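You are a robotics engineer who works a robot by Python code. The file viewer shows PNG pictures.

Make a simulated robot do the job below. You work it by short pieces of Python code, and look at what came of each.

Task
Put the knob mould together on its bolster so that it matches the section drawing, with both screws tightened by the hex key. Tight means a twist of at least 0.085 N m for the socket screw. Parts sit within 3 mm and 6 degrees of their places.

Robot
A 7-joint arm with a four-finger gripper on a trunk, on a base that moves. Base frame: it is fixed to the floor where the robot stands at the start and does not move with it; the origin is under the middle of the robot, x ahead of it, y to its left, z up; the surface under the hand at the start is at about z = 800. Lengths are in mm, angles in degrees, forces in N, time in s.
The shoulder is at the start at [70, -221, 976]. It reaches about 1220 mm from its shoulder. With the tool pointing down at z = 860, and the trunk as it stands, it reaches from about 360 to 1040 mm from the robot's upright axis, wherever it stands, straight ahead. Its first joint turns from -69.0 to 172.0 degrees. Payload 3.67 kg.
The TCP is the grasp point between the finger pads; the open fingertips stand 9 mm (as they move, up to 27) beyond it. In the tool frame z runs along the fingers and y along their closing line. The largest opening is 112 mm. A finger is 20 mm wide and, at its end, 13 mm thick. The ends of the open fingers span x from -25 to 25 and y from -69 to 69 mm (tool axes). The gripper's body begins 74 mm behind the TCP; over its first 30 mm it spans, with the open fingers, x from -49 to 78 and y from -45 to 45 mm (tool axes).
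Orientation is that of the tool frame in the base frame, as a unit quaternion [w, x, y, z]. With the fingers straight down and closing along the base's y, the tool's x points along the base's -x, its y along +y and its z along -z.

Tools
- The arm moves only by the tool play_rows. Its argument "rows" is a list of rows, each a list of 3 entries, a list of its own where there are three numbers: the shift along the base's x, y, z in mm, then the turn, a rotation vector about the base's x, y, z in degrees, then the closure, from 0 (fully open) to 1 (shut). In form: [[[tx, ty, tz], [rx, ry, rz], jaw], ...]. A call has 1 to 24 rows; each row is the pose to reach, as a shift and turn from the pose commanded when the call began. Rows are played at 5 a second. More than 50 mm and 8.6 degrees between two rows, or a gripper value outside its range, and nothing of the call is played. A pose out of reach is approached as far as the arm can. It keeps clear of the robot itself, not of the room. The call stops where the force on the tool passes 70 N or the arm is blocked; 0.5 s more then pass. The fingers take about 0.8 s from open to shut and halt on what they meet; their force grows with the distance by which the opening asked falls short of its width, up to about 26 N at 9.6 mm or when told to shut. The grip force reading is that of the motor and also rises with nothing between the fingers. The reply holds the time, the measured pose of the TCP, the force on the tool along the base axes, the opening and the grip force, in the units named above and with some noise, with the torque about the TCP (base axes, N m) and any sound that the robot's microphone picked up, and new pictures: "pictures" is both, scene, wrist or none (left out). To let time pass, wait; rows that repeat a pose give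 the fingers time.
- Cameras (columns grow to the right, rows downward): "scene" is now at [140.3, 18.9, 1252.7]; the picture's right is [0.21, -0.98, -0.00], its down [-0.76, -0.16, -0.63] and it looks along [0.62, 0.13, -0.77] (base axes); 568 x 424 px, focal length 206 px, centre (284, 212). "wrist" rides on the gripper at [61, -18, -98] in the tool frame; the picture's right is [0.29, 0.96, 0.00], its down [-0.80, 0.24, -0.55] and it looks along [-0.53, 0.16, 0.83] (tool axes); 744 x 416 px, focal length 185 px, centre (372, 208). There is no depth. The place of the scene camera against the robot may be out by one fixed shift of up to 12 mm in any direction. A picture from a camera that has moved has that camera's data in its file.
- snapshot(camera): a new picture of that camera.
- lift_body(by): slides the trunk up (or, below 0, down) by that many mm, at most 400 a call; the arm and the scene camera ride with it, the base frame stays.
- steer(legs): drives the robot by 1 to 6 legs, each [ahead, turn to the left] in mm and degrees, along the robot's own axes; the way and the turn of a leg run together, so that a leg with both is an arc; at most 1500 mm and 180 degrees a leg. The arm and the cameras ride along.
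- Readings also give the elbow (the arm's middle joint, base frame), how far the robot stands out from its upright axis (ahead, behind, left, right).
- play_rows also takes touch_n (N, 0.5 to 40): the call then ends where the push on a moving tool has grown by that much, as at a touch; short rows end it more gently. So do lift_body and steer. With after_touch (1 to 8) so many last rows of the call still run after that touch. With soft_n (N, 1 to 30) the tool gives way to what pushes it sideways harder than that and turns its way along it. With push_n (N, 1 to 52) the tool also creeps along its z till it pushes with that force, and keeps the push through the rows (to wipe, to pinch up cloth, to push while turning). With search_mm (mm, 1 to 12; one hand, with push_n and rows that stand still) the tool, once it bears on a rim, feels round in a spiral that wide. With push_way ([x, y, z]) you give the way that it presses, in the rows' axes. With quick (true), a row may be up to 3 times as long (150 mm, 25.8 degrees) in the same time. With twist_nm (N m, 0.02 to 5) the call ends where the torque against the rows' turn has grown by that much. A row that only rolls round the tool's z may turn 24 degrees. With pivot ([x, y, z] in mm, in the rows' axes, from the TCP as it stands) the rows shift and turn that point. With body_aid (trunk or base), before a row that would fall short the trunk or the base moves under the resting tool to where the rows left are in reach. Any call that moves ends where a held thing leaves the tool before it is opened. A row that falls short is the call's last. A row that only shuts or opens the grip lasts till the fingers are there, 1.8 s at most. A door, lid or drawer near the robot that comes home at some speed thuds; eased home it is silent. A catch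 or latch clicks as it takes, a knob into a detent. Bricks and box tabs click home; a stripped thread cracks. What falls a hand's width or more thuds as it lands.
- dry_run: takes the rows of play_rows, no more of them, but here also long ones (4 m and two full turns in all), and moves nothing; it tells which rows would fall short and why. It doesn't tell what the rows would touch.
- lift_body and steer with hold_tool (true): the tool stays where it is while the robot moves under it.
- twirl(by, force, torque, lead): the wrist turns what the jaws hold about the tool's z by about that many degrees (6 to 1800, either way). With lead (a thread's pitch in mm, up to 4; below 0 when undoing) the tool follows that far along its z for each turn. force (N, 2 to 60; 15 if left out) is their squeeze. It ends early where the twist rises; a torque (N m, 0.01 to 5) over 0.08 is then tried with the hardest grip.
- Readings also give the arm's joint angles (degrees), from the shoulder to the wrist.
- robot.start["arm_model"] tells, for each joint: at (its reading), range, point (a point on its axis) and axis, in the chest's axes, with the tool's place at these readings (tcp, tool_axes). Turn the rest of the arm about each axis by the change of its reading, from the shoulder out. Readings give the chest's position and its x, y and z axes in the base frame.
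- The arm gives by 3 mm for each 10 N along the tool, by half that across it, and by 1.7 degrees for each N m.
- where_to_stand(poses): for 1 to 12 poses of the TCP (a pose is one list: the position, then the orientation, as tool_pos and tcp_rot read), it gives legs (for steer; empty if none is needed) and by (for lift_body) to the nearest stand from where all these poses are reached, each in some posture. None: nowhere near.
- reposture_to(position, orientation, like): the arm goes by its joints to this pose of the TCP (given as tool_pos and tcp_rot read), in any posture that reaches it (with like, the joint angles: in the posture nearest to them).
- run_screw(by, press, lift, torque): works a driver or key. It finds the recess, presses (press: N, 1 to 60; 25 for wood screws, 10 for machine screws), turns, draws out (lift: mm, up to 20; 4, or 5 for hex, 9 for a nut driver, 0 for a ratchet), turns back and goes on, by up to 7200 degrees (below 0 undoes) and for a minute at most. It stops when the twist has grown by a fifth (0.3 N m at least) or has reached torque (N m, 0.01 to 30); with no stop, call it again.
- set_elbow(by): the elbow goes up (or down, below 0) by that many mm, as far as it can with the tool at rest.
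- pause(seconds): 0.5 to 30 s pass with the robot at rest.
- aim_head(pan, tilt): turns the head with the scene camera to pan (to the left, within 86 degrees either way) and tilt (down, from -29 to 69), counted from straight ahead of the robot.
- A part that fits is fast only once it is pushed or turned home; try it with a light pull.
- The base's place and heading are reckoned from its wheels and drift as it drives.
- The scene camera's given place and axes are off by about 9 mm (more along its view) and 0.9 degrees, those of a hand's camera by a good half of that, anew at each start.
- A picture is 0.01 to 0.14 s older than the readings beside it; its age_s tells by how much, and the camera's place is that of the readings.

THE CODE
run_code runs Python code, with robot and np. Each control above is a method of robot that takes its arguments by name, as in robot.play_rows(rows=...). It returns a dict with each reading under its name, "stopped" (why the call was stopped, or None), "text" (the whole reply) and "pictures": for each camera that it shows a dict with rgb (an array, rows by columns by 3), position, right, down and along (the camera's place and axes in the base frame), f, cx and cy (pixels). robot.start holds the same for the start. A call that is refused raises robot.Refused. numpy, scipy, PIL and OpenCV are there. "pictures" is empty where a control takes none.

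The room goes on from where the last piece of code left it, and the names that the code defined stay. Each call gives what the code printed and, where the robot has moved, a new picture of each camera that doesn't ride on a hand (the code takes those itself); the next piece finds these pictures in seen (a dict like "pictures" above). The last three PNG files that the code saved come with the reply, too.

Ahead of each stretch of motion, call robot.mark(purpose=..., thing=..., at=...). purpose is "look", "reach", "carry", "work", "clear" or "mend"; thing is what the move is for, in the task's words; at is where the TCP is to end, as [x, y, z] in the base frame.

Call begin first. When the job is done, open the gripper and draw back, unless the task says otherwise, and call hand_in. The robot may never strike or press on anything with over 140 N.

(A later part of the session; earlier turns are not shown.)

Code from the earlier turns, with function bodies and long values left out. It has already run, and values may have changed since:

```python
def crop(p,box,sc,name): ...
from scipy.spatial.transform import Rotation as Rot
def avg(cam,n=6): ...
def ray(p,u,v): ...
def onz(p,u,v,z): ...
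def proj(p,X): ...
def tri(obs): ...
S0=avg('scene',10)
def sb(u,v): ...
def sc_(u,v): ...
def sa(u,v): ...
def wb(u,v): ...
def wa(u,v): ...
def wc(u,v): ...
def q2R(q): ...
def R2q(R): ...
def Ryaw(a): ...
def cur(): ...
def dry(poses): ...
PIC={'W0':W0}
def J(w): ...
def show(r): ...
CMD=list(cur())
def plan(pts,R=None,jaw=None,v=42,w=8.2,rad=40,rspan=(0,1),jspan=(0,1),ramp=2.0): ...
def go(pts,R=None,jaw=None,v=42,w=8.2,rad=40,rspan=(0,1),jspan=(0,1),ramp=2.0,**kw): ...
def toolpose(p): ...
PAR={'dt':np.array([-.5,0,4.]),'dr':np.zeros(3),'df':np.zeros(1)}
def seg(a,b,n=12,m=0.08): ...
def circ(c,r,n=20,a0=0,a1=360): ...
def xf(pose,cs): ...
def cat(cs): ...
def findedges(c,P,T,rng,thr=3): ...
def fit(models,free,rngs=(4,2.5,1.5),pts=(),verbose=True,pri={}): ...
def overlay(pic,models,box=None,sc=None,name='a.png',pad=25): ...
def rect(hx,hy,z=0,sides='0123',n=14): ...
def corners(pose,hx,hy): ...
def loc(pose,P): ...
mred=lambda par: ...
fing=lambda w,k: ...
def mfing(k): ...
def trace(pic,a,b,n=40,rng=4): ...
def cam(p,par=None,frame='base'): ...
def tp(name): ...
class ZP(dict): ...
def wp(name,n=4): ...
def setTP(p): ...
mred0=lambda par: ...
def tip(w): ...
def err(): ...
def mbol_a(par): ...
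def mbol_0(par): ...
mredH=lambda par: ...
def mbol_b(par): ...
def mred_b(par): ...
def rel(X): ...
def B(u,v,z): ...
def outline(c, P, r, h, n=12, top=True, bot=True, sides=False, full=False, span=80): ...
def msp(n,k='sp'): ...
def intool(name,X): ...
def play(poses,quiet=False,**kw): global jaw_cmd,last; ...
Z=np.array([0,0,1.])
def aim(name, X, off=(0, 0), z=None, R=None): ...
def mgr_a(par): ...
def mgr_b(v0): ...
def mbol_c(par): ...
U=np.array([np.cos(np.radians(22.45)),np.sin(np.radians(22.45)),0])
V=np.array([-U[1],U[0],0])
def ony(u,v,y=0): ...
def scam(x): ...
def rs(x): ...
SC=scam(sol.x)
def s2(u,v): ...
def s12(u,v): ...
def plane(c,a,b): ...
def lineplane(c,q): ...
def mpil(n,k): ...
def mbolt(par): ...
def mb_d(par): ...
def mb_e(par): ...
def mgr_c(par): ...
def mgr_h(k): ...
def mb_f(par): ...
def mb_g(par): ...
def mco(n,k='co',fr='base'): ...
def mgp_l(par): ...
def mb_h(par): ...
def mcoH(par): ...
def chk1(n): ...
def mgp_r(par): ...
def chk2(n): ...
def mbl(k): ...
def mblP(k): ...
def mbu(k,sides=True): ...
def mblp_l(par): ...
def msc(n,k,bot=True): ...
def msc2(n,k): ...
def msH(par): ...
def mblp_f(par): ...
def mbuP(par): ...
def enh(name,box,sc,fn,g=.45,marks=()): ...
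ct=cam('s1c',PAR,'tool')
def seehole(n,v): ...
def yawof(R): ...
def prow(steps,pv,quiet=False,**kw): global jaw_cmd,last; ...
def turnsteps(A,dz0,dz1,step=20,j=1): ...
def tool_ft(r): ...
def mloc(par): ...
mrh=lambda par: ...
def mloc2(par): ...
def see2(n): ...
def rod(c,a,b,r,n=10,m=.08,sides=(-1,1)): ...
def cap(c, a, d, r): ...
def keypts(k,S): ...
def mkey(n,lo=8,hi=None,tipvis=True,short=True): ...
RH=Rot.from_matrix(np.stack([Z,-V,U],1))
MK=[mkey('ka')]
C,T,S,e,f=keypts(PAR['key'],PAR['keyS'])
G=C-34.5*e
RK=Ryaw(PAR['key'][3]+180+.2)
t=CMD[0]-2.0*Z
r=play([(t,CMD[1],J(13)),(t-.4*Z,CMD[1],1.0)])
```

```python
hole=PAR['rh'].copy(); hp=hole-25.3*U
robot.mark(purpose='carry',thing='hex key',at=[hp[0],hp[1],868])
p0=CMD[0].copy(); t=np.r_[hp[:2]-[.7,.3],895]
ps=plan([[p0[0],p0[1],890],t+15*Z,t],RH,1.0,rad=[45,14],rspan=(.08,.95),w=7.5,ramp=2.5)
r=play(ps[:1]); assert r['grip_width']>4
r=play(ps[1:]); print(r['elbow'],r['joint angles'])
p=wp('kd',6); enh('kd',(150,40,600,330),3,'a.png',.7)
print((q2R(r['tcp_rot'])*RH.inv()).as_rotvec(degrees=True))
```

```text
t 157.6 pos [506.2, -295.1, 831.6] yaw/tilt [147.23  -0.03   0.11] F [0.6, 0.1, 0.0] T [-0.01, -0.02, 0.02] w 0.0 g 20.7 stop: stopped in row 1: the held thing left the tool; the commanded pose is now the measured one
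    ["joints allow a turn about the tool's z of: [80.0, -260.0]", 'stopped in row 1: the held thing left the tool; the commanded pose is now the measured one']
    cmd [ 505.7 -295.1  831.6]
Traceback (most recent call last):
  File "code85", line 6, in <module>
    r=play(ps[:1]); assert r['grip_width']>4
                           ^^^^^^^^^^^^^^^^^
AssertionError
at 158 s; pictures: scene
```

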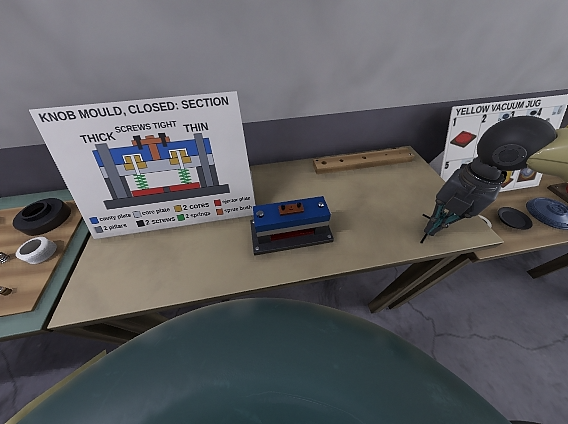

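```python
CMD[:]=cur()
p=wp('ke',6); enh('ke',(290,70,460,260),6,'a.png',.6)
fit([mkey('ke',lo=7,hi=13,tipvis=False)],{'key':[3,3,.3,3]},rngs=(5,3,2,1.2)); C,T,S,e,f=keypts(PAR['key'],PAR['keyS']); print(intool('ke',C),intool('ke',T))
def mfr(par): 
    y,z=par['fr']; return [seg((a,y,z),(b,y,z),6,.15) for a,b in((25,5),(-5,-25))]
for n,w in(('kb',13.1),('ka',18.7),('s2a',20.8),('p2a',27.7),('bua',41.1),('gra',71.5)):
    PAR['fr']=np.array([w/2,26.]); fit([(n,'tool',mfr)],{'fr':[.01,3]},rngs=(2,1.2),verbose=False); print(n,w,PAR['fr'],tip(w))
enh('W0',(240,125,295,165),18,'b.png',.6)
enh('kb',(385,145,425,185),22,'c.png',.6)
```

```text
key [ 536.29 -313.4   800.65  -32.67] +- [0.15 0.06 0.26 0.38]
rms [('ke', 31, 0.16)]
[35.23585724 -0.95676969 30.810481  ] [-57.13912438  -0.92820623  30.96677183]
kb 13.1 [ 6.54999419 26.10000256] 26.017907608392406
ka 18.7 [ 9.35004054 25.20822789] 26.52298582987723
s2a 20.8 [10.40000919 25.81417109] 26.671138013693145
p2a 27.7 [13.84996113 26.8770236 ] 27.00262763355149
bua 41.1 [20.5499937  26.17500696] 26.97629605228746
gra 71.5 [35.7500923 22.2850153] 23.52823526128713
at 158 s; pictures: a.png, b.png, c.png
```

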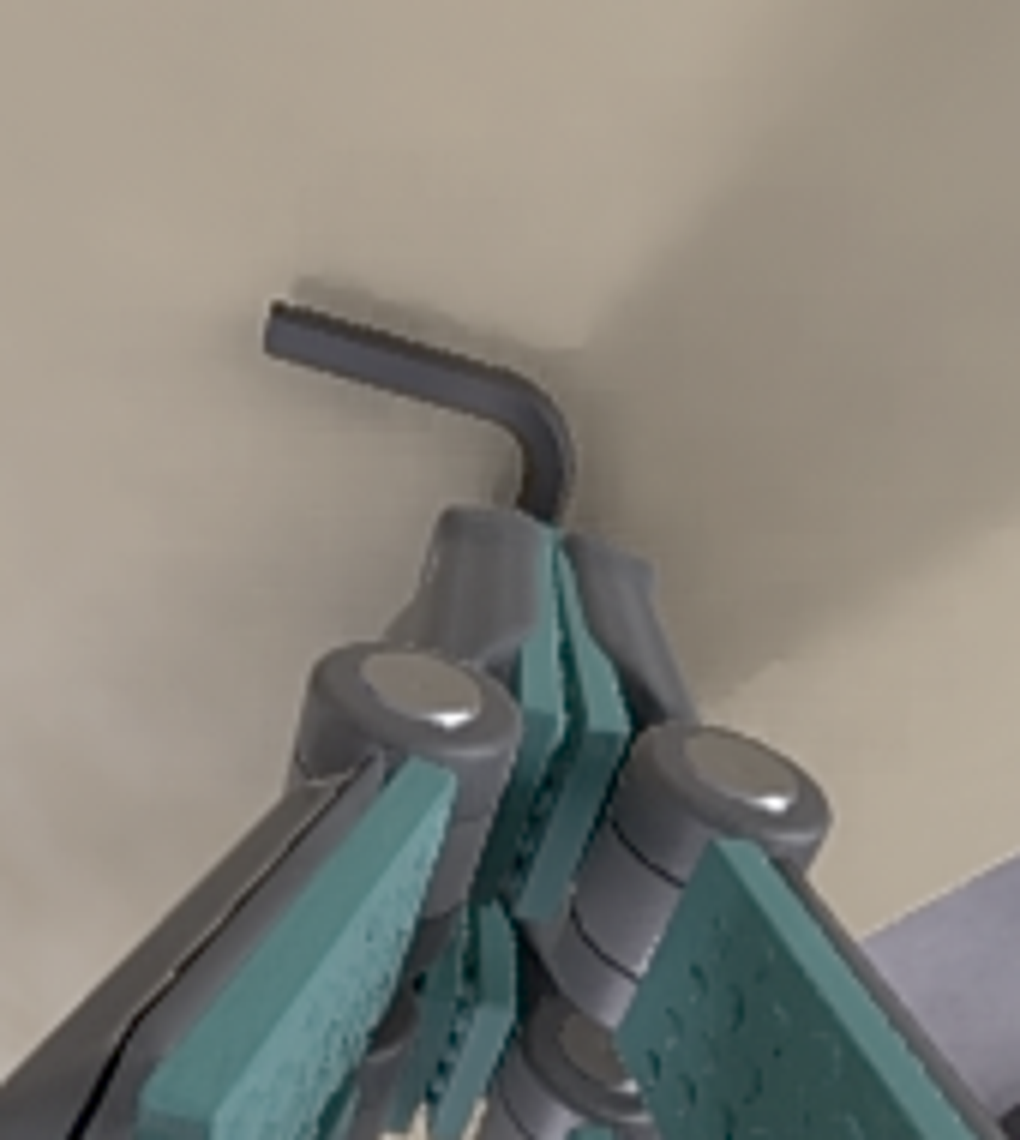

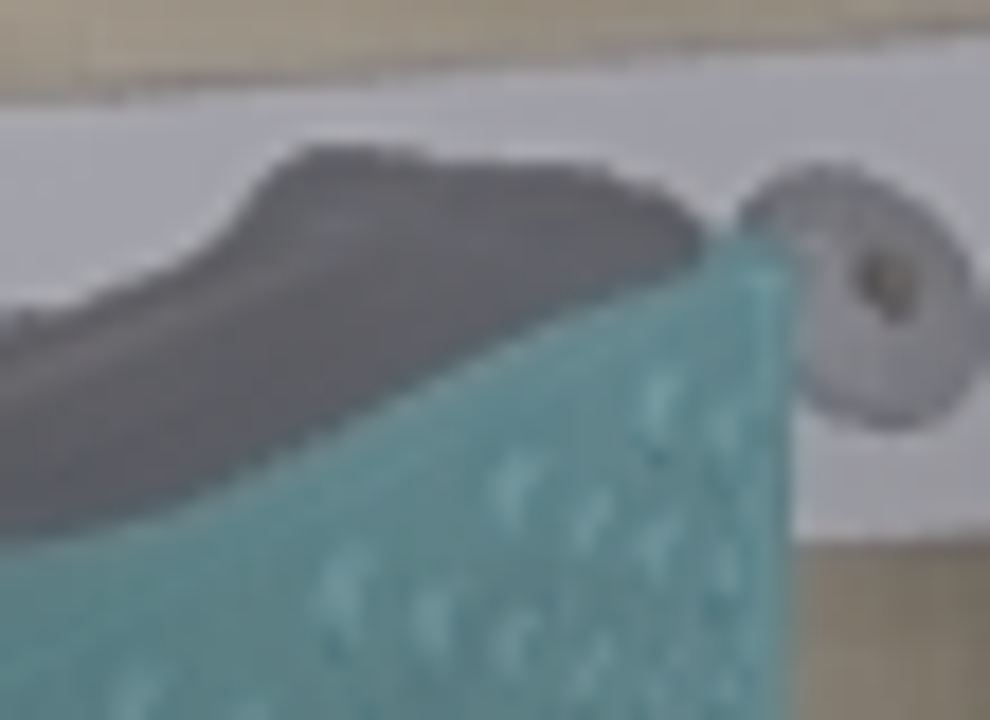

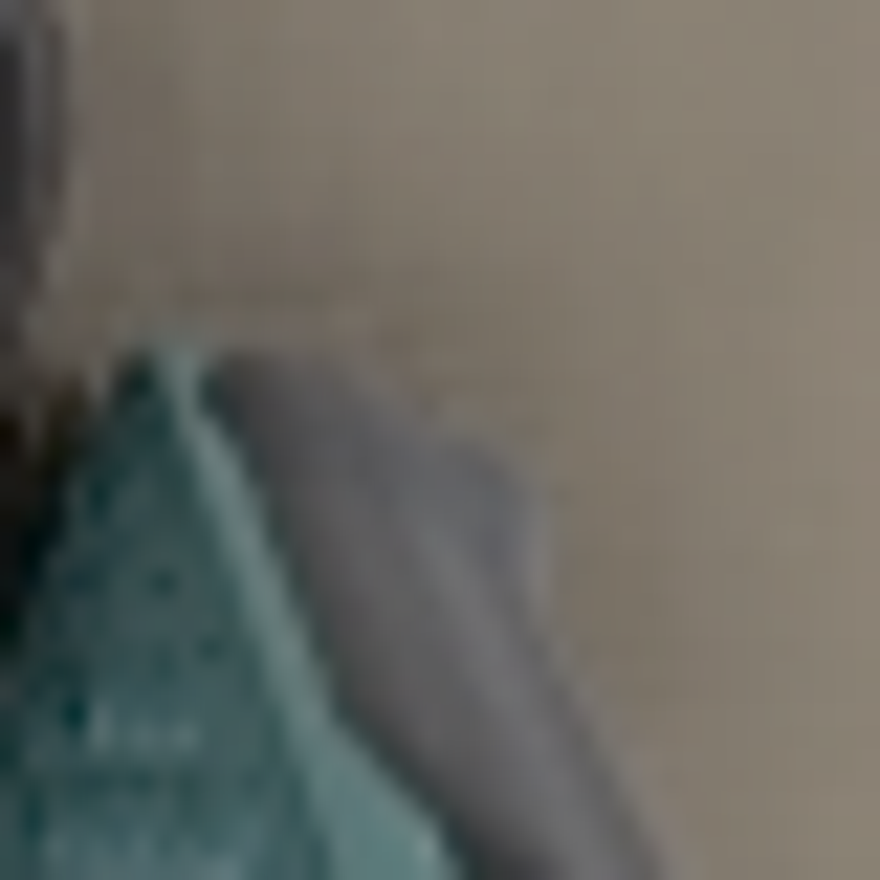

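```python
t0,R0=PIC['W0']['TP']; t0=t0+PAR['e_W0'][:3]
padc=np.array([[25,56,9],[5,56,9],[-5,56,9],[-25,56,9],[25,-56,9]],float)
obs=np.array([(402,598),(473,557),(497,540),(571,508),(942,628)])/8+[70,0]
uv=proj(SC,t0+R0.apply(padc)); off=(obs-uv); print(off)
PIC['S0']=S0
mk=[]
for s in(1,-1):
    o_=off[:4].mean(0) if s>0 else off[4]
    for z,col in((9,(0,255,255)),(11,(255,255,0))):
        P=np.array([[x,s*y,z] for x in(25,5,-5,-25) for y in(56,59,62,65,69)],float); mk.append((proj(SC,t0+R0.apply(P))+o_,col))
enh('S0',(102,52,148,82),28,'a.png',.7,mk); enh('S0',(178,56,216,86),28,'b.png',.7,mk); del PIC['S0']
ctw=cam('W0',PAR,'tool'); mk=[(proj(ctw,np.array([[x,-y,z] for x in(25,-5) for y in(56,58,60,62,64,66,69)],float)),col) for z,col in((9,(0,255,255)),(11,(255,255,0)))]
enh('W0',(245,125,295,200),14,'c.png',.7,mk)
```

```text
[[ 0.51670952  1.00553489]
 [ 0.71870345  0.45680793]
 [-0.38170757  0.49537156]
 [ 1.09830989  0.59516825]
 [ 1.06993366 -0.04614617]]
at 158 s; pictures: a.png, b.png, c.png
```

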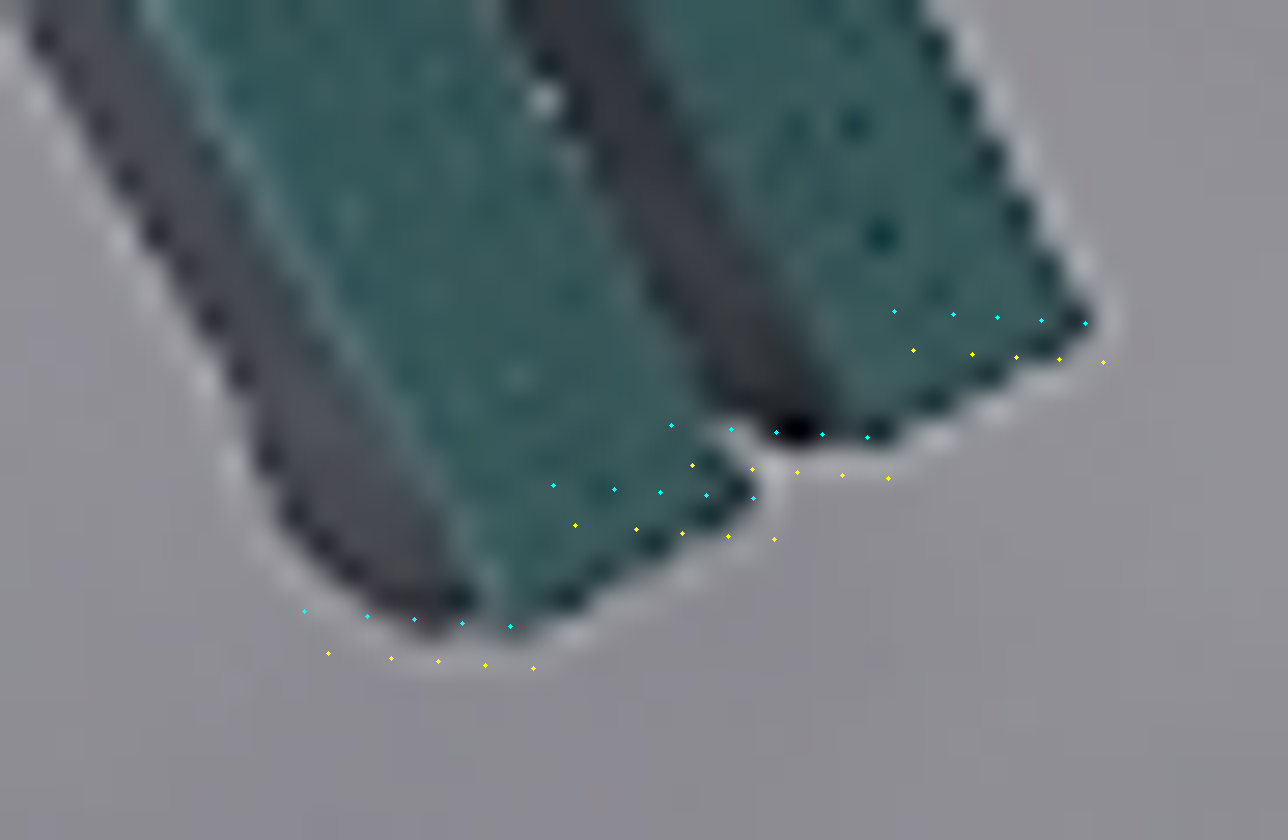

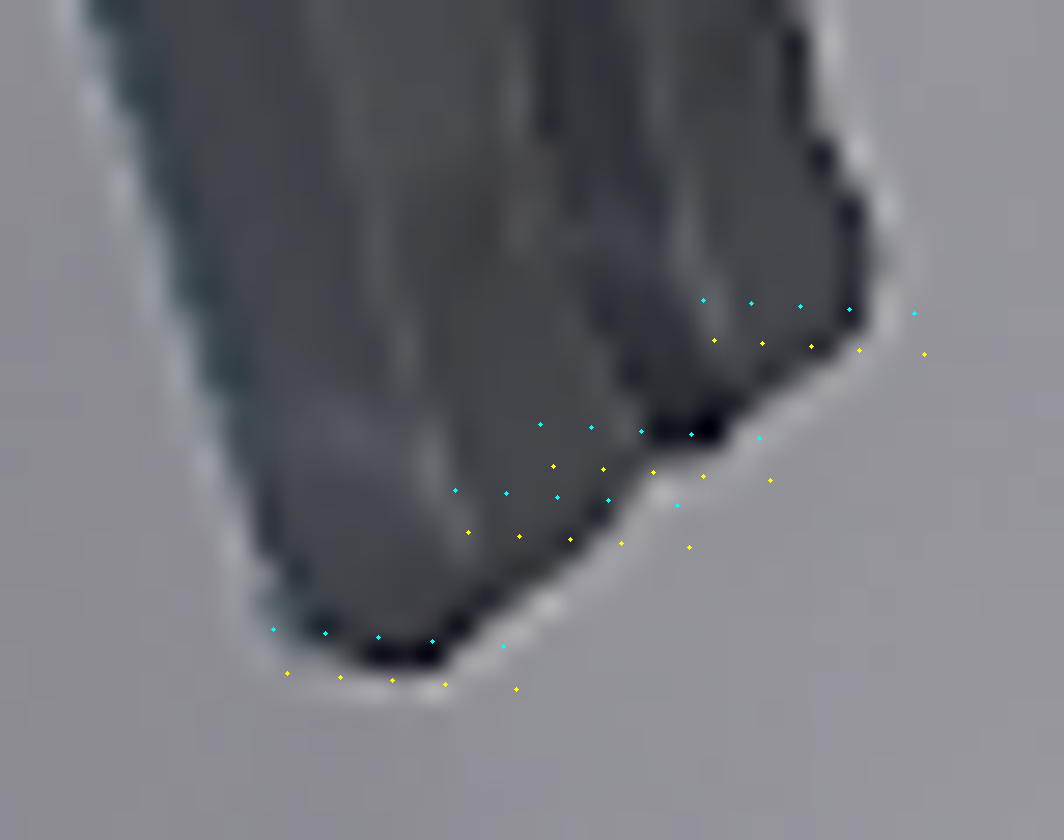

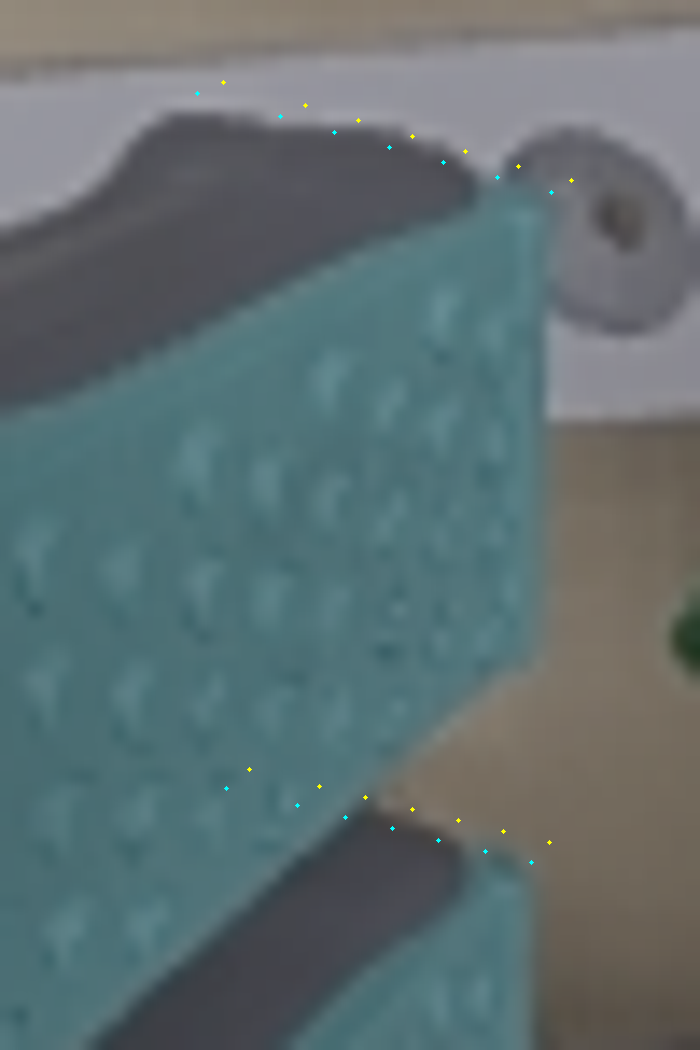

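```python
TH=56.
def lean(az):
    # lying key: az = direction from tip to corner; the +x side of the hand is the low side
    ee=np.array([np.cos(np.radians(az)),np.sin(np.radians(az)),0]); s,c_=np.sin(np.radians(TH)),np.cos(np.radians(TH))
    z=-ee*s-Z*c_; x=ee*c_-Z*s; return Rot.from_matrix(np.stack([x,np.cross(z,x),z],1))
RL=lean(PAR['key'][3]+.2); PC=np.array([25,0,25.3])
et=RL.inv().apply(e); print('key axis in tool',et)
s,c_=np.sin(np.radians(90-TH)),np.cos(np.radians(90-TH))
RI=Rot.from_matrix(np.stack([U*c_+Z*s,-V,U*s-Z*c_],1)); print(RI.apply(et))
G=C-33*e; G[2]=799.2; tk=G-RL.apply(PC); print(tk)
ti=np.r_[hole[:2],811+59]-RI.apply(PC); print(ti)
print(dry([(tk+15*Z,RL),(tk,RL),(tk+40*Z,RL),(ti+30*Z,RI),(ti,RI),(ti+60*Z-30*U,RI),(hole+15*V+130*Z,Ryaw(-247.4)),(hole+15*V+70*Z,Ryaw(-247.4))]))
```

```text
key axis in tool [ 0.5591895   0.00349065 -0.82903252]
[ 0.001333   -0.00322611  0.99999391]
[ 514.41584018 -299.34239817  834.07351977]
[ 751.20503592 -217.20058635  876.994828  ]
every row is in reach
at 158 s; pictures: scene
```

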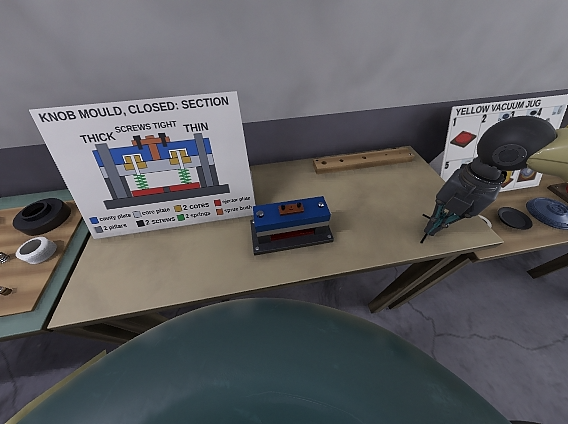

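```python
robot.mark(purpose='mend',thing='hex key',at=tk.round(1).tolist())
p0=CMD[0].copy(); jaw_cmd=1.0
ps=plan([tk+11*Z],RL,J(14),jspan=(0,.3),w=8,ramp=1.5)
ps=[(np.r_[P[:2],max(P[2],809-min(Q.apply([25,0,27.5])[2],Q.apply([-25,0,27.5])[2]))],Q,j) for P,Q,j in ps]
r=play(ps); print(r['elbow'],r['joint angles'],(q2R(r['tcp_rot'])*RL.inv()).as_rotvec(degrees=True))
p=wp('kf',6); enh('kf',(220,0,540,300),3,'a.png',.7)
```

```text
t 159.7 pos [514.2, -300.5, 843.9] yaw/tilt [131.45  44.1   38.51] F [-0.1, 0.7, -0.5] T [0.01, -0.02, -0.04] w 13.9 g 0.0 stop: None
    ["joints allow a turn about the tool's z of: [120.0, -250.0]"]
    cmd [ 514.4 -299.3  845.1]
[298.9, -670.7, 1114.0] [126.7, 62.1, 43.1, 111.5, 153.3, 92.9, 65.5] [ 0.09346738 -0.28223727 -0.09404914]
at 160 s; pictures: scene, a.png
```

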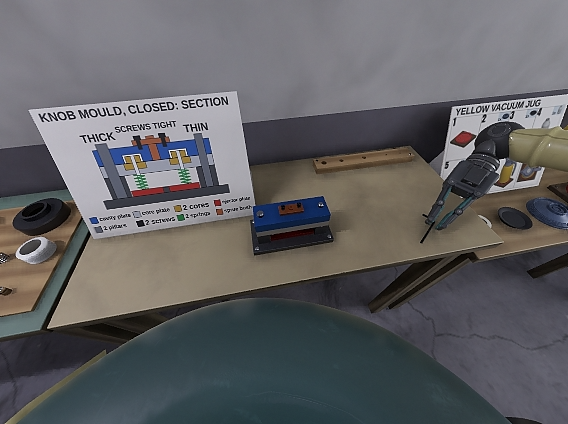

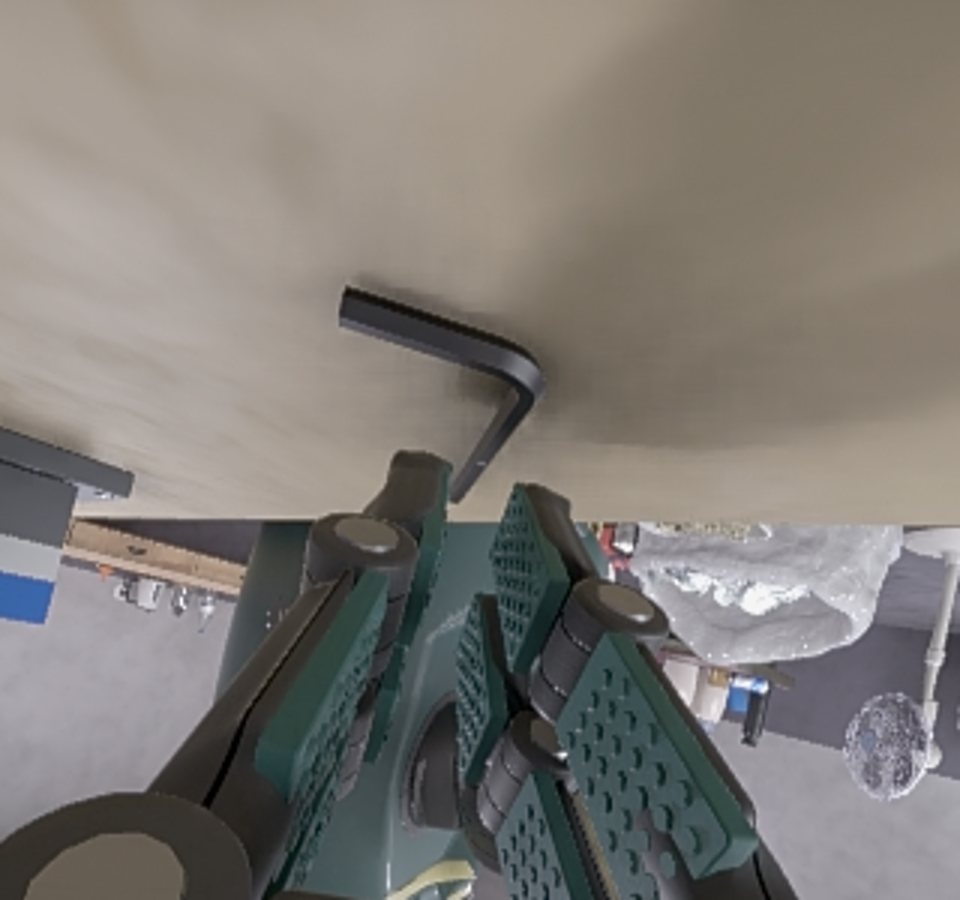

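```python
fit([mkey('kf',hi=70,tipvis=False)],{'e_kf':[1,1,1,.1,.1,.1]},rngs=(3,2,1.2)); o=intool('kf',C-33*e); print(o,intool('kf',C))
t=CMD[0]+RL.apply([0,o[1]*.8,0]); t[2]=832.5
r=go([t],v=2.5,ramp=1,touch_n=5); print(tool_ft(r))
p=wp('kg',6); enh('kg',(320,100,430,200),10,'a.png',.7)
fit([mkey('kg',hi=28,tipvis=False)],{'e_kg':[1,1,1,.1,.1,.1]},rngs=(3,2,1.2)); o=intool('kg',C-33*e); dn=RL.inv().apply(-Z); print(o,'pad corner below key axis by',(np.array([25,0,25.9])-o)@dn)
```

```text
e_kf [ 0.94  0.07  0.03 -0.03  0.02 -0.06] +- [0.24 0.16 0.15 0.1  0.1  0.09]
rms [('kf', 35, 0.29)]
[31.50154108  0.70377058 31.86864304] [50.02301197  0.80002736  4.55663376]
t 161.7 pos [514.5, -300.2, 835.6] yaw/tilt [131.34  44.48  38.53] F [-0.9, -0.8, 2.1] T [-0.03, 0.02, 0.0] w 14.4 g 0.2 stop: stopped in row 7: the force on the tool changed by as much as was asked; the commanded pose now lies on the row's line, as far along as the tool got
    ["joints allow a turn about the tool's z of: [120.0, -250.0]", "stopped in row 7: the force on the tool changed by as much as was asked; the commanded pose now lies on the row's line, as far along as the tool got"]
    cmd [ 514.2 -299.7  835.6]
(array([-1.93,  1.16, -0.9 ]), array([-0.02 , -0.001,  0.03 ]))
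e_kg [ 1.3  -0.71 -0.86 -0.02  0.02 -0.01] +- [0.21 0.14 0.11 0.1  0.1  0.1 ]
rms [('kg', 35, 0.32)]
[23.51429635 -0.3164028  25.84387796] pad corner below key axis by 1.263087191877155
at 162 s; pictures: scene, a.png
```

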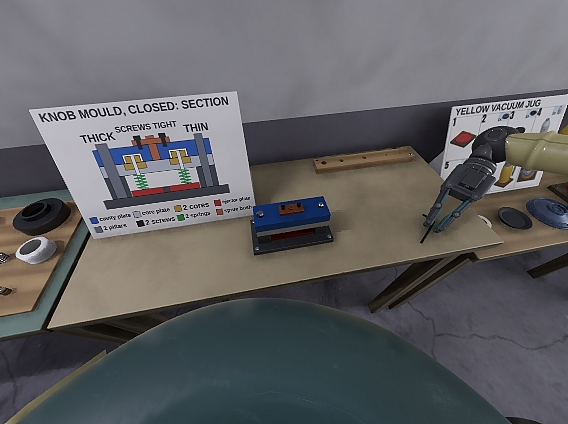

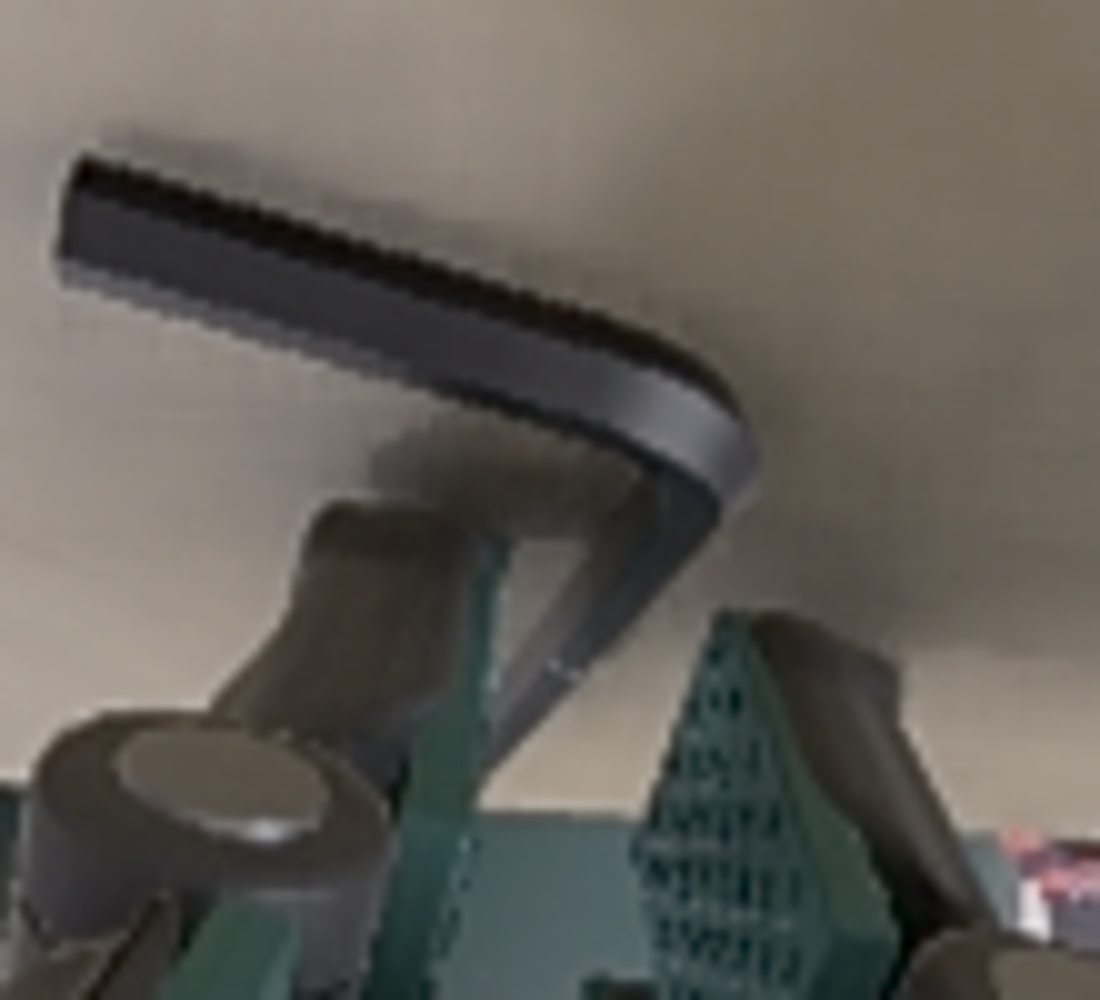

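```python
t=CMD[0]-1.2*Z
r=play([(t,CMD[1],J(14)),(t-.3*Z,CMD[1],1.0),(t-.3*Z,CMD[1],1.0)]); print(tool_ft(r)); KPICK=(CMD[0].copy(),CMD[1])
p=wp('kh',6); enh('kh',(320,100,430,200),8,'a.png',.7)
robot.mark(purpose='carry',thing='hex key',at=ti.round(1).tolist())
r=play([(t+2*Z,CMD[1],1),(t+5*Z,CMD[1],1),(t+9*Z,CMD[1],1)])
p=wp('ki',6); enh('ki',(320,100,430,200),8,'b.png',.7)
```

```text
t 162.5 pos [514.6, -300.5, 835.1] yaw/tilt [131.21  44.65  38.68] F [0.0, -1.4, 5.8] T [-0.04, 0.01, 0.01] w 6.8 g 25.0 stop: None
    ["joints allow a turn about the tool's z of: [120.0, -250.0]"]
    cmd [ 514.2 -299.7  834.1]
(array([-4.41,  1.19, -3.84]), array([-0.03 ,  0.013,  0.027]))
t 163.4 pos [515.0, -299.3, 843.4] yaw/tilt [131.31  44.42  38.65] F [-0.8, 0.1, 0.1] T [0.01, -0.01, -0.01] w 6.8 g 24.8 stop: None
    ["joints allow a turn about the tool's z of: [120.0, -250.0]"]
    cmd [ 514.2 -299.7  843.4]
at 163 s; pictures: scene, a.png, b.png
```

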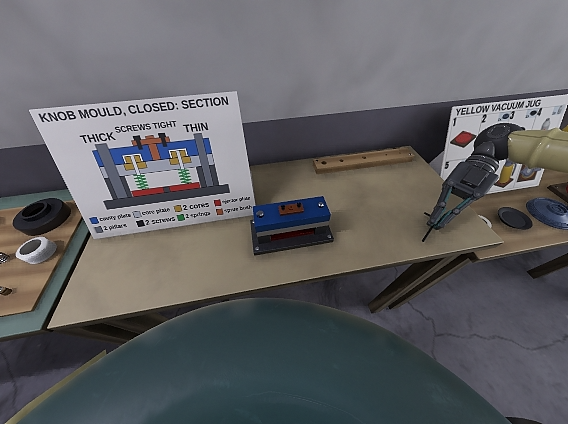

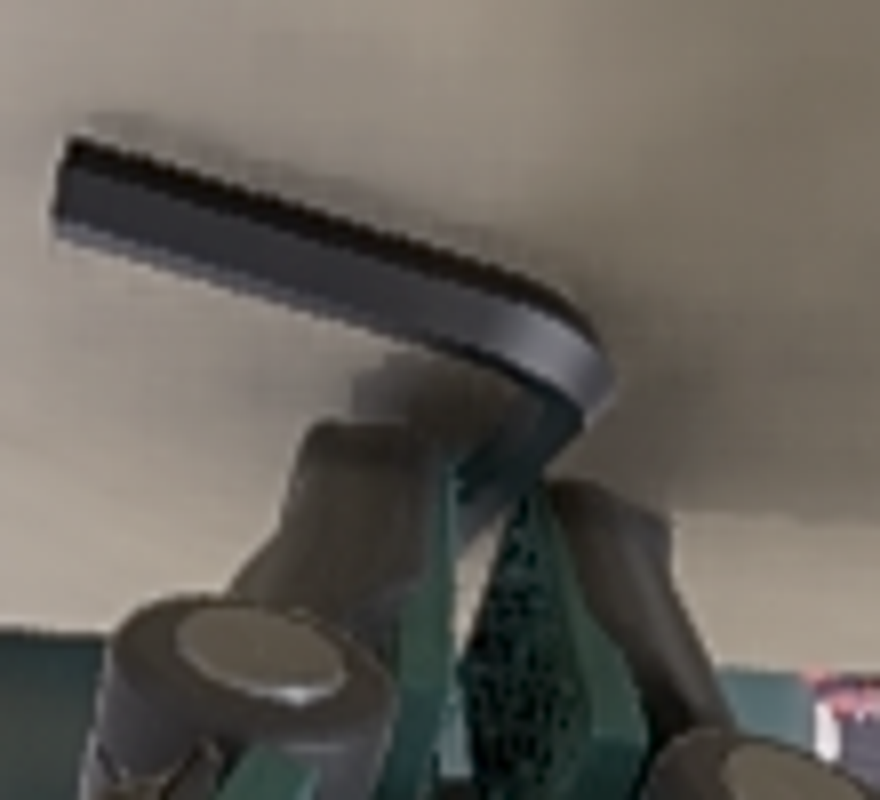

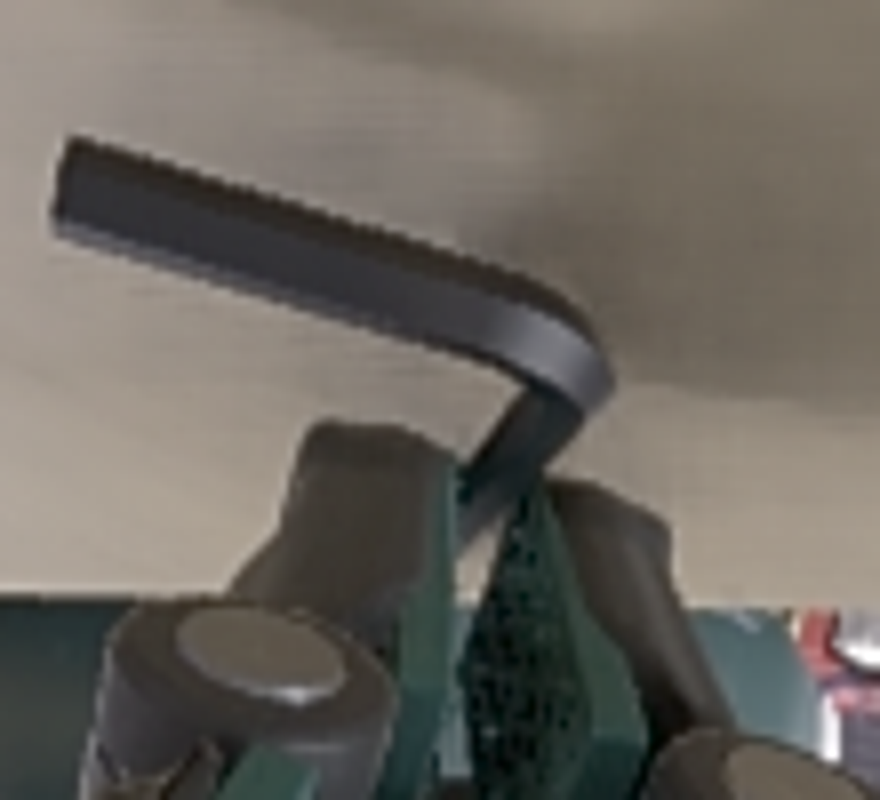

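```python
PAR['kT']=np.r_[intool('kg',C),0,0,0]; ET0=RL.inv().apply(e); FT0=np.array([0,-1.,0]); FT0-=ET0*(ET0@FT0)
def keyT(par):
    k=par['kT']; Q=Rot.from_rotvec(k[3:],degrees=True); e_,f_=Q.apply(ET0),Q.apply(FT0); S_=par['keyS']; return k[:3],k[:3]-e_*S_[0],k[:3]+f_*S_[1],e_,f_
def mkT(par):
    C_,T_,S_,e_,f_=keyT(par); r_=par['keyS'][2]
    return rod(ct,C_-8*e_,C_-24*e_,r_,6)+rod(ct,C_+7*f_,S_,r_,8)+cap(ct,S_,f_,r_)
fit([('ki','tool',mkT)],{'kT':[.5,.5,.5,.3,.3,.3]},rngs=(2,1.2)); Ct,Tt,St,et,ft=keyT(PAR); print(Ct,Tt)
Tt=Tt.copy(); Tt[1]=0
t=np.r_[hole[:2]-[.7,.3],821.5+7]-RI.apply(Tt)
p0=CMD[0].copy()
ps=plan([p0+(t-p0)*.25+[0,0,32],t+10*Z-15*U,t],RI,1.0,rad=[50,14],rspan=(0,.9),w=7,v=30,ramp=3)
for P,Q,j in ps: print(rel(P+Q.apply(Tt)).round(0),(P+Q.apply(St))[2].round(0),(P+Q.apply([82,-18,-100]))[2].round(0))
assert min((P+Q.apply(Tt))[2] for P,Q,j in ps)>806
r=play(ps); print(r['elbow'],r['joint angles'],(q2R(r['tcp_rot'])*RI.inv()).as_rotvec(degrees=True))
p=wp('kj',6); enh('kj',(100,40,560,300),3,'a.png',.7)
```

```text
kT [41.6   0.38 -1.77 -0.03  0.06 -0.21] +- [0.1  0.07 0.27 0.27 0.29 0.2 ]
rms [('ki', 31, 0.36)]
[41.60172396  0.38004287 -1.76676415] [-9.97914148  0.27794944 74.86590753]
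[ -93. -311.  810.] 812.0 835.0
[ -87. -314.  812.] 819.0 846.0
[ -75. -317.  814.] 830.0 865.0
[ -60. -322.  817.] 844.0 888.0
[ -43. -327.  820.] 856.0 909.0
[ -25. -332.  822.] 867.0 929.0
[  -6. -338.  823.] 877.0 947.0
[  14. -343.  823.] 886.0 963.0
[  35. -348.  823.] 893.0 977.0
[  56. -353.  822.] 899.0 989.0
[  78. -358.  822.] 905.0 1000.0
[ 100. -363.  823.] 910.0 1009.0
[ 123. -367.  825.] 915.0 1017.0
[ 145. -371.  828.] 920.0 1024.0
[ 168. -375.  831.] 924.0 1029.0
[ 190. -378.  835.] 928.0 1033.0
[ 210. -380.  837.] 929.0 1033.0
[ 224. -380.  831.] 924.0 1028.0
[ 228. -380.  828.] 921.0 1025.0
t 167.7 pos [751.6, -217.2, 896.8] yaw/tilt [-153.39  -30.99   14.58] F [0.2, -0.2, 0.0] T [-0.02, 0.02, 0.0] w 6.8 g 24.6 stop: None
    ["joints allow a turn about the tool's z of: [130.0, -210.0]"]
    cmd [ 751.7 -217.   896.1]
[332.5, -628.1, 1170.7] [130.7, 54.2, 52.6, 118.0, 86.6, 49.9, 41.8] [0.07249979 0.10101608 0.13167269]
at 168 s; pictures: scene, a.png
```

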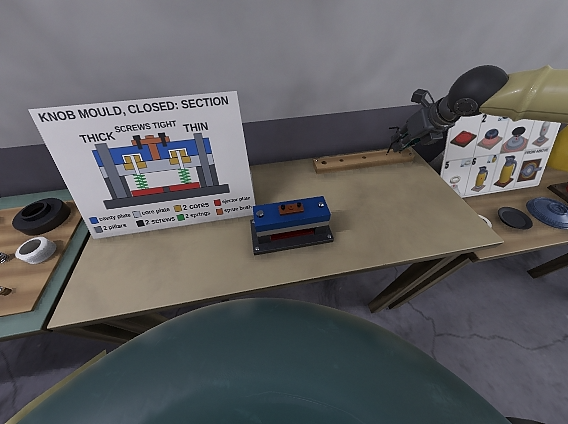

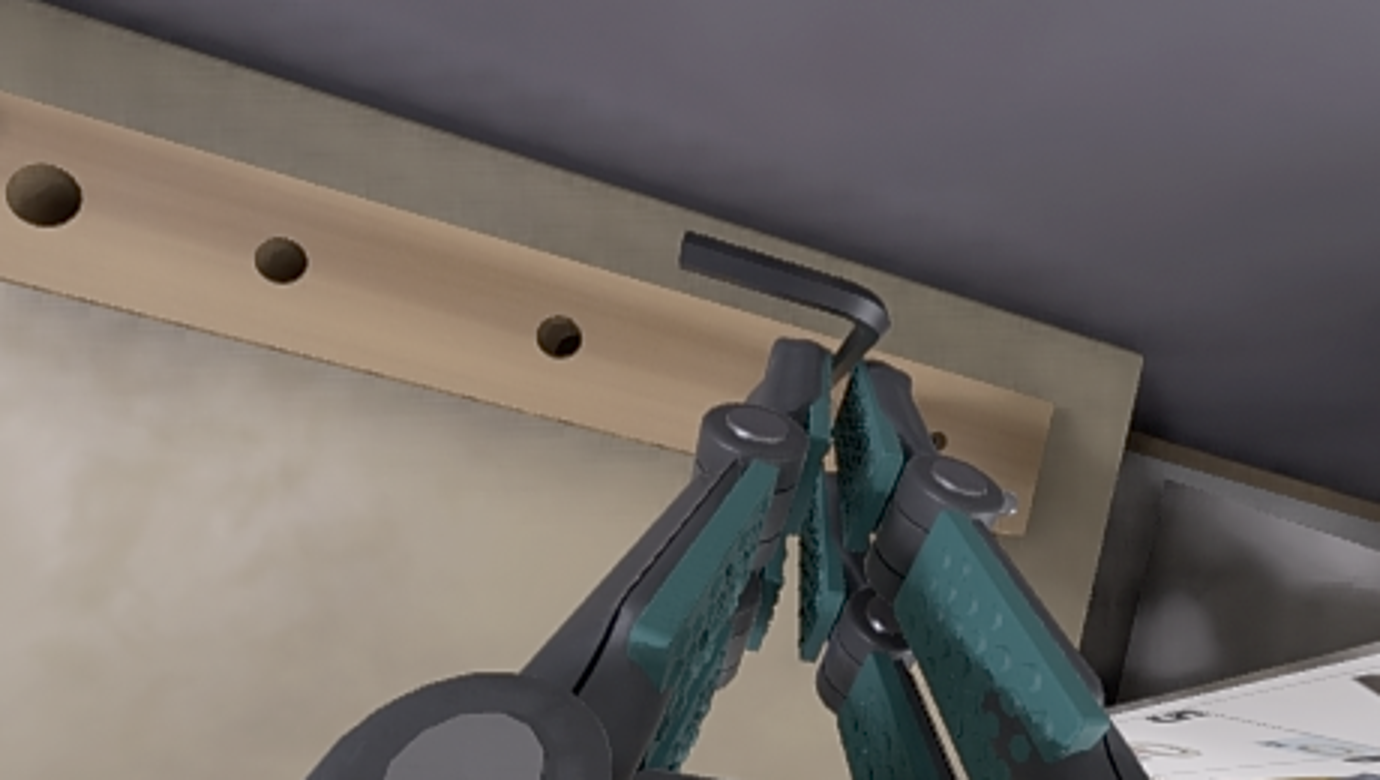

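```python
PAR['rk']=np.r_[hole,22.45];PAR['rkS']=np.array([9,7,7,3.4,24])
def mrk(par):
    s=par['rkS']; return xf(par['rk'],[circ((0,220,0),s[0],16),circ((0,160,0),s[1],16),circ((0,80,0),s[2],16),circ((0,-50,0),s[3],10,-150,60)])
M=[('kj','base',mrk)]
fit(M,{'rk':[1,1,1,.3],'rkS':1,'e_kj':[.5,.5,.5,.1,.1,.1]},rngs=(4,2,1.2)); overlay('kj',M)
fit([('kj','tool',mkT)],{'kT':[.5,.5,.5,.3,.3,.3]},rngs=(2,1.2)); print(keyT(PAR)[1],Tt)
o=intool('kj',PAR['rk'][:3]); d=RI.apply(o-Tt); print(o,d,d@U,d@V)
```

```text
rk [ 783.78 -203.27  821.82   22.37] +- [0.47 0.46 0.49 0.1 ]
rkS [ 8.85  6.83  6.79  3.23 24.  ] +- [0.06 0.06 0.07 0.13 1.  ]
e_kj [-0.09 -0.15 -0.07 -0.11 -0.04  0.01] +- [0.45 0.45 0.45 0.07 0.09 0.09]
rms [('kj', 58, 0.08)]
kT [41.63  0.36 -1.75 -0.04  0.13 -0.28] +- [0.1  0.07 0.27 0.27 0.29 0.2 ]
rms [('kj', 30, 0.31)]
[-9.85472017  0.33858742 74.94640919] [-9.97914148  0.         74.86590753]
[-12.68973274  -0.90533612  81.24813129] [ 0.87581672  1.3414551  -6.80684669] 1.3217122337577316 0.9053361157068447
at 168 s; pictures: a.png
```

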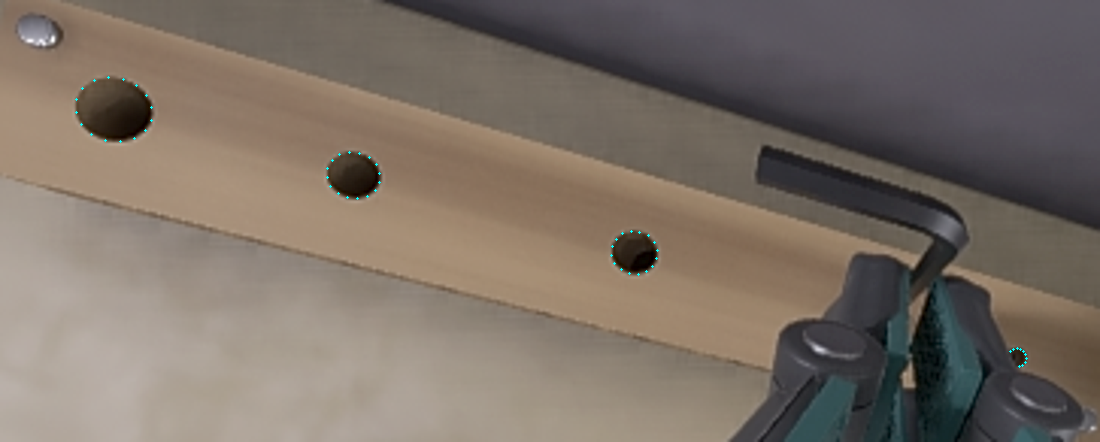

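```python
def seerack(n):
    wp(n,6); fit([(n,'base',mrk)],{'e_'+n:[.8,.8,.8,.1,.1,.1]},rngs=(3,2,1.2),verbose=False)
    o=intool(n,PAR['rk'][:3]); d=CMD[1].apply(o-Tt); print('hole - tip: u,v,z',(d@U).round(2),(d@V).round(2),d[2].round(2)); return d
t=CMD[0]+np.r_[d[:2]*.8,-4]
r=play([(t,CMD[1],1)],quiet=True); d=seerack('kk'); assert np.abs(d[:2]).max()<1.3
t=CMD[0]+np.r_[d[:2]*.7,0]
r=go([t-1*Z,t+(d[2]-9)*Z],v=2,ramp=1,rad=.5,touch_n=2.5)
d=seerack('kl'); enh('kl',(300,90,450,220),7,'a.png',.7)
fit([('kl','tool',mkT)],{'kT':[.5,.5,.5,.5,.5,.5]},rngs=(3,2,1.2)); print(keyT(PAR)[1],Tt)
```

```text
hole - tip: u,v,z 0.62 -0.66 -2.31
t 170.2 pos [753.3, -217.3, 880.7] yaw/tilt [-153.36  -30.96   14.7 ] F [-0.5, 1.8, -0.3] T [0.01, -0.02, -0.01] w 6.8 g 24.2 stop: None
    ["joints allow a turn about the tool's z of: [130.0, -210.0]"]
    cmd [ 753.  -216.2  880.8]
hole - tip: u,v,z 0.36 0.75 8.84
kT [41.62  0.42 -1.77 -0.07  0.36 -0.28] +- [0.11 0.08 0.3  0.41 0.47 0.25]
rms [('kl', 30, 0.32)]
[-9.55154628  0.44240404 75.13926437] [-9.97914148  0.         74.86590753]
at 170 s; pictures: scene, a.png
```

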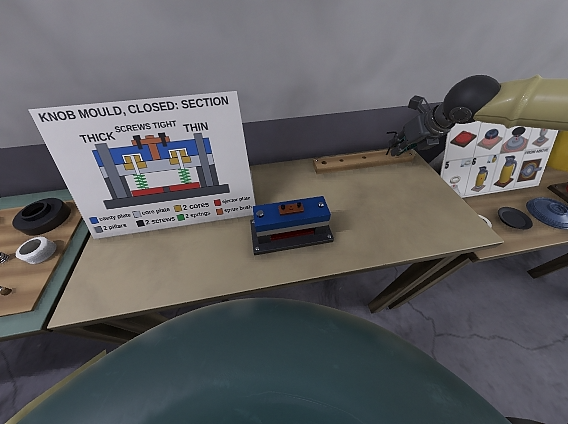

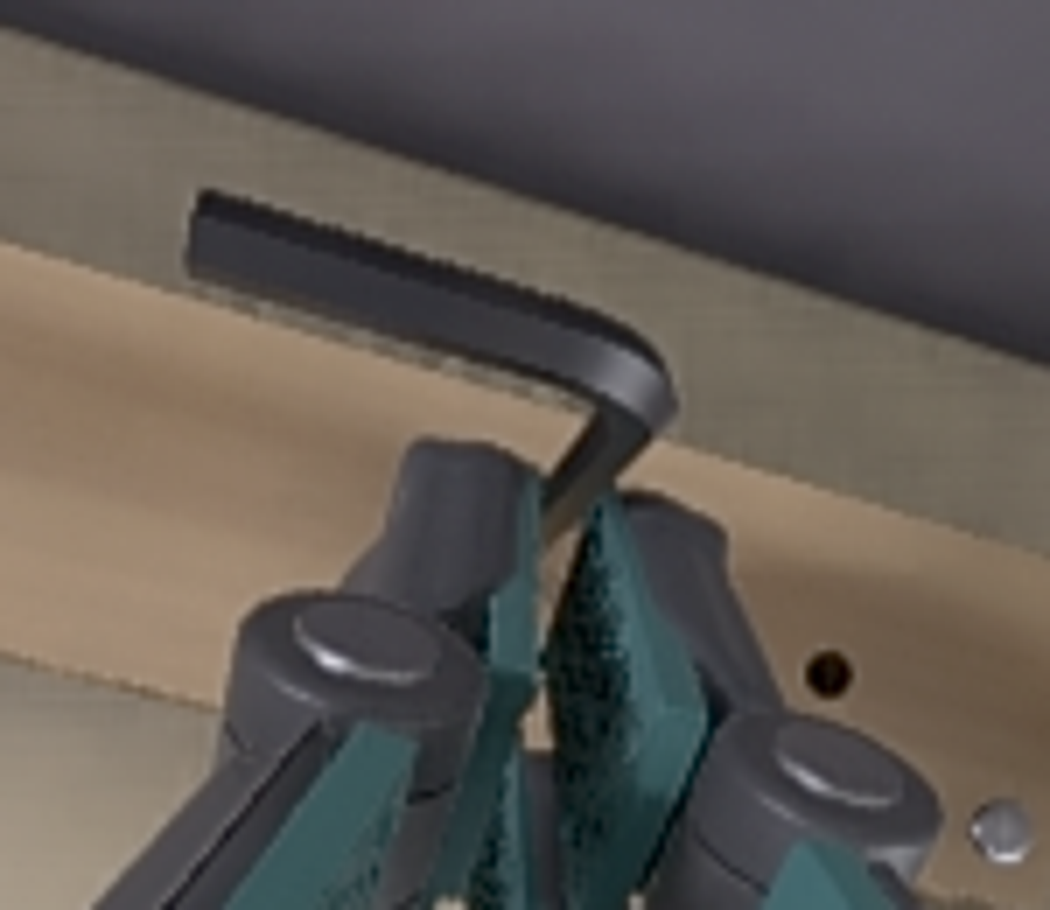

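```python
t=CMD[0]+.3*V
r=go([t-3*Z],v=1.5,ramp=1,touch_n=2.5); KINS=(CMD[0].copy(),CMD[1]); d=seerack('km')
robot.mark(purpose='clear',thing='hex key',at=CMD[0].round(1).tolist())
r=play([(CMD[0],CMD[1],J(26))])
d=seerack('kn'); enh('kn',(280,80,450,220),7,'a.png',.7)
```

```text
t 171.8 pos [752.8, -216.4, 878.3] yaw/tilt [-153.49  -31.11   14.58] F [-1.1, -0.2, 0.3] T [0.03, -0.02, 0.04] w 6.8 g 24.9 stop: stopped in row 4: the force on the tool changed by as much as was asked; the commanded pose now lies on the row's line, as far along as the tool got
    ["joints allow a turn about the tool's z of: [130.0, -210.0]", "stopped in row 4: the force on the tool changed by as much as was asked; the commanded pose now lies on the row's line, as far along as the tool got"]
    cmd [ 752.9 -216.   878.3]
hole - tip: u,v,z 0.17 -0.3 10.82
t 172.3 pos [752.9, -216.9, 877.8] yaw/tilt [-153.49  -31.11   14.58] F [-0.7, -0.3, -0.3] T [-0.01, 0.01, -0.01] w 25.8 g 0.0 stop: None
    ['mean force: [-0.27, -0.05, 0.18]', "joints allow a turn about the tool's z of: [130.0, -210.0]"]
    cmd [ 752.9 -216.   878.3]
hole - tip: u,v,z 0.28 -0.29 12.47
at 172 s; pictures: scene, a.png
```

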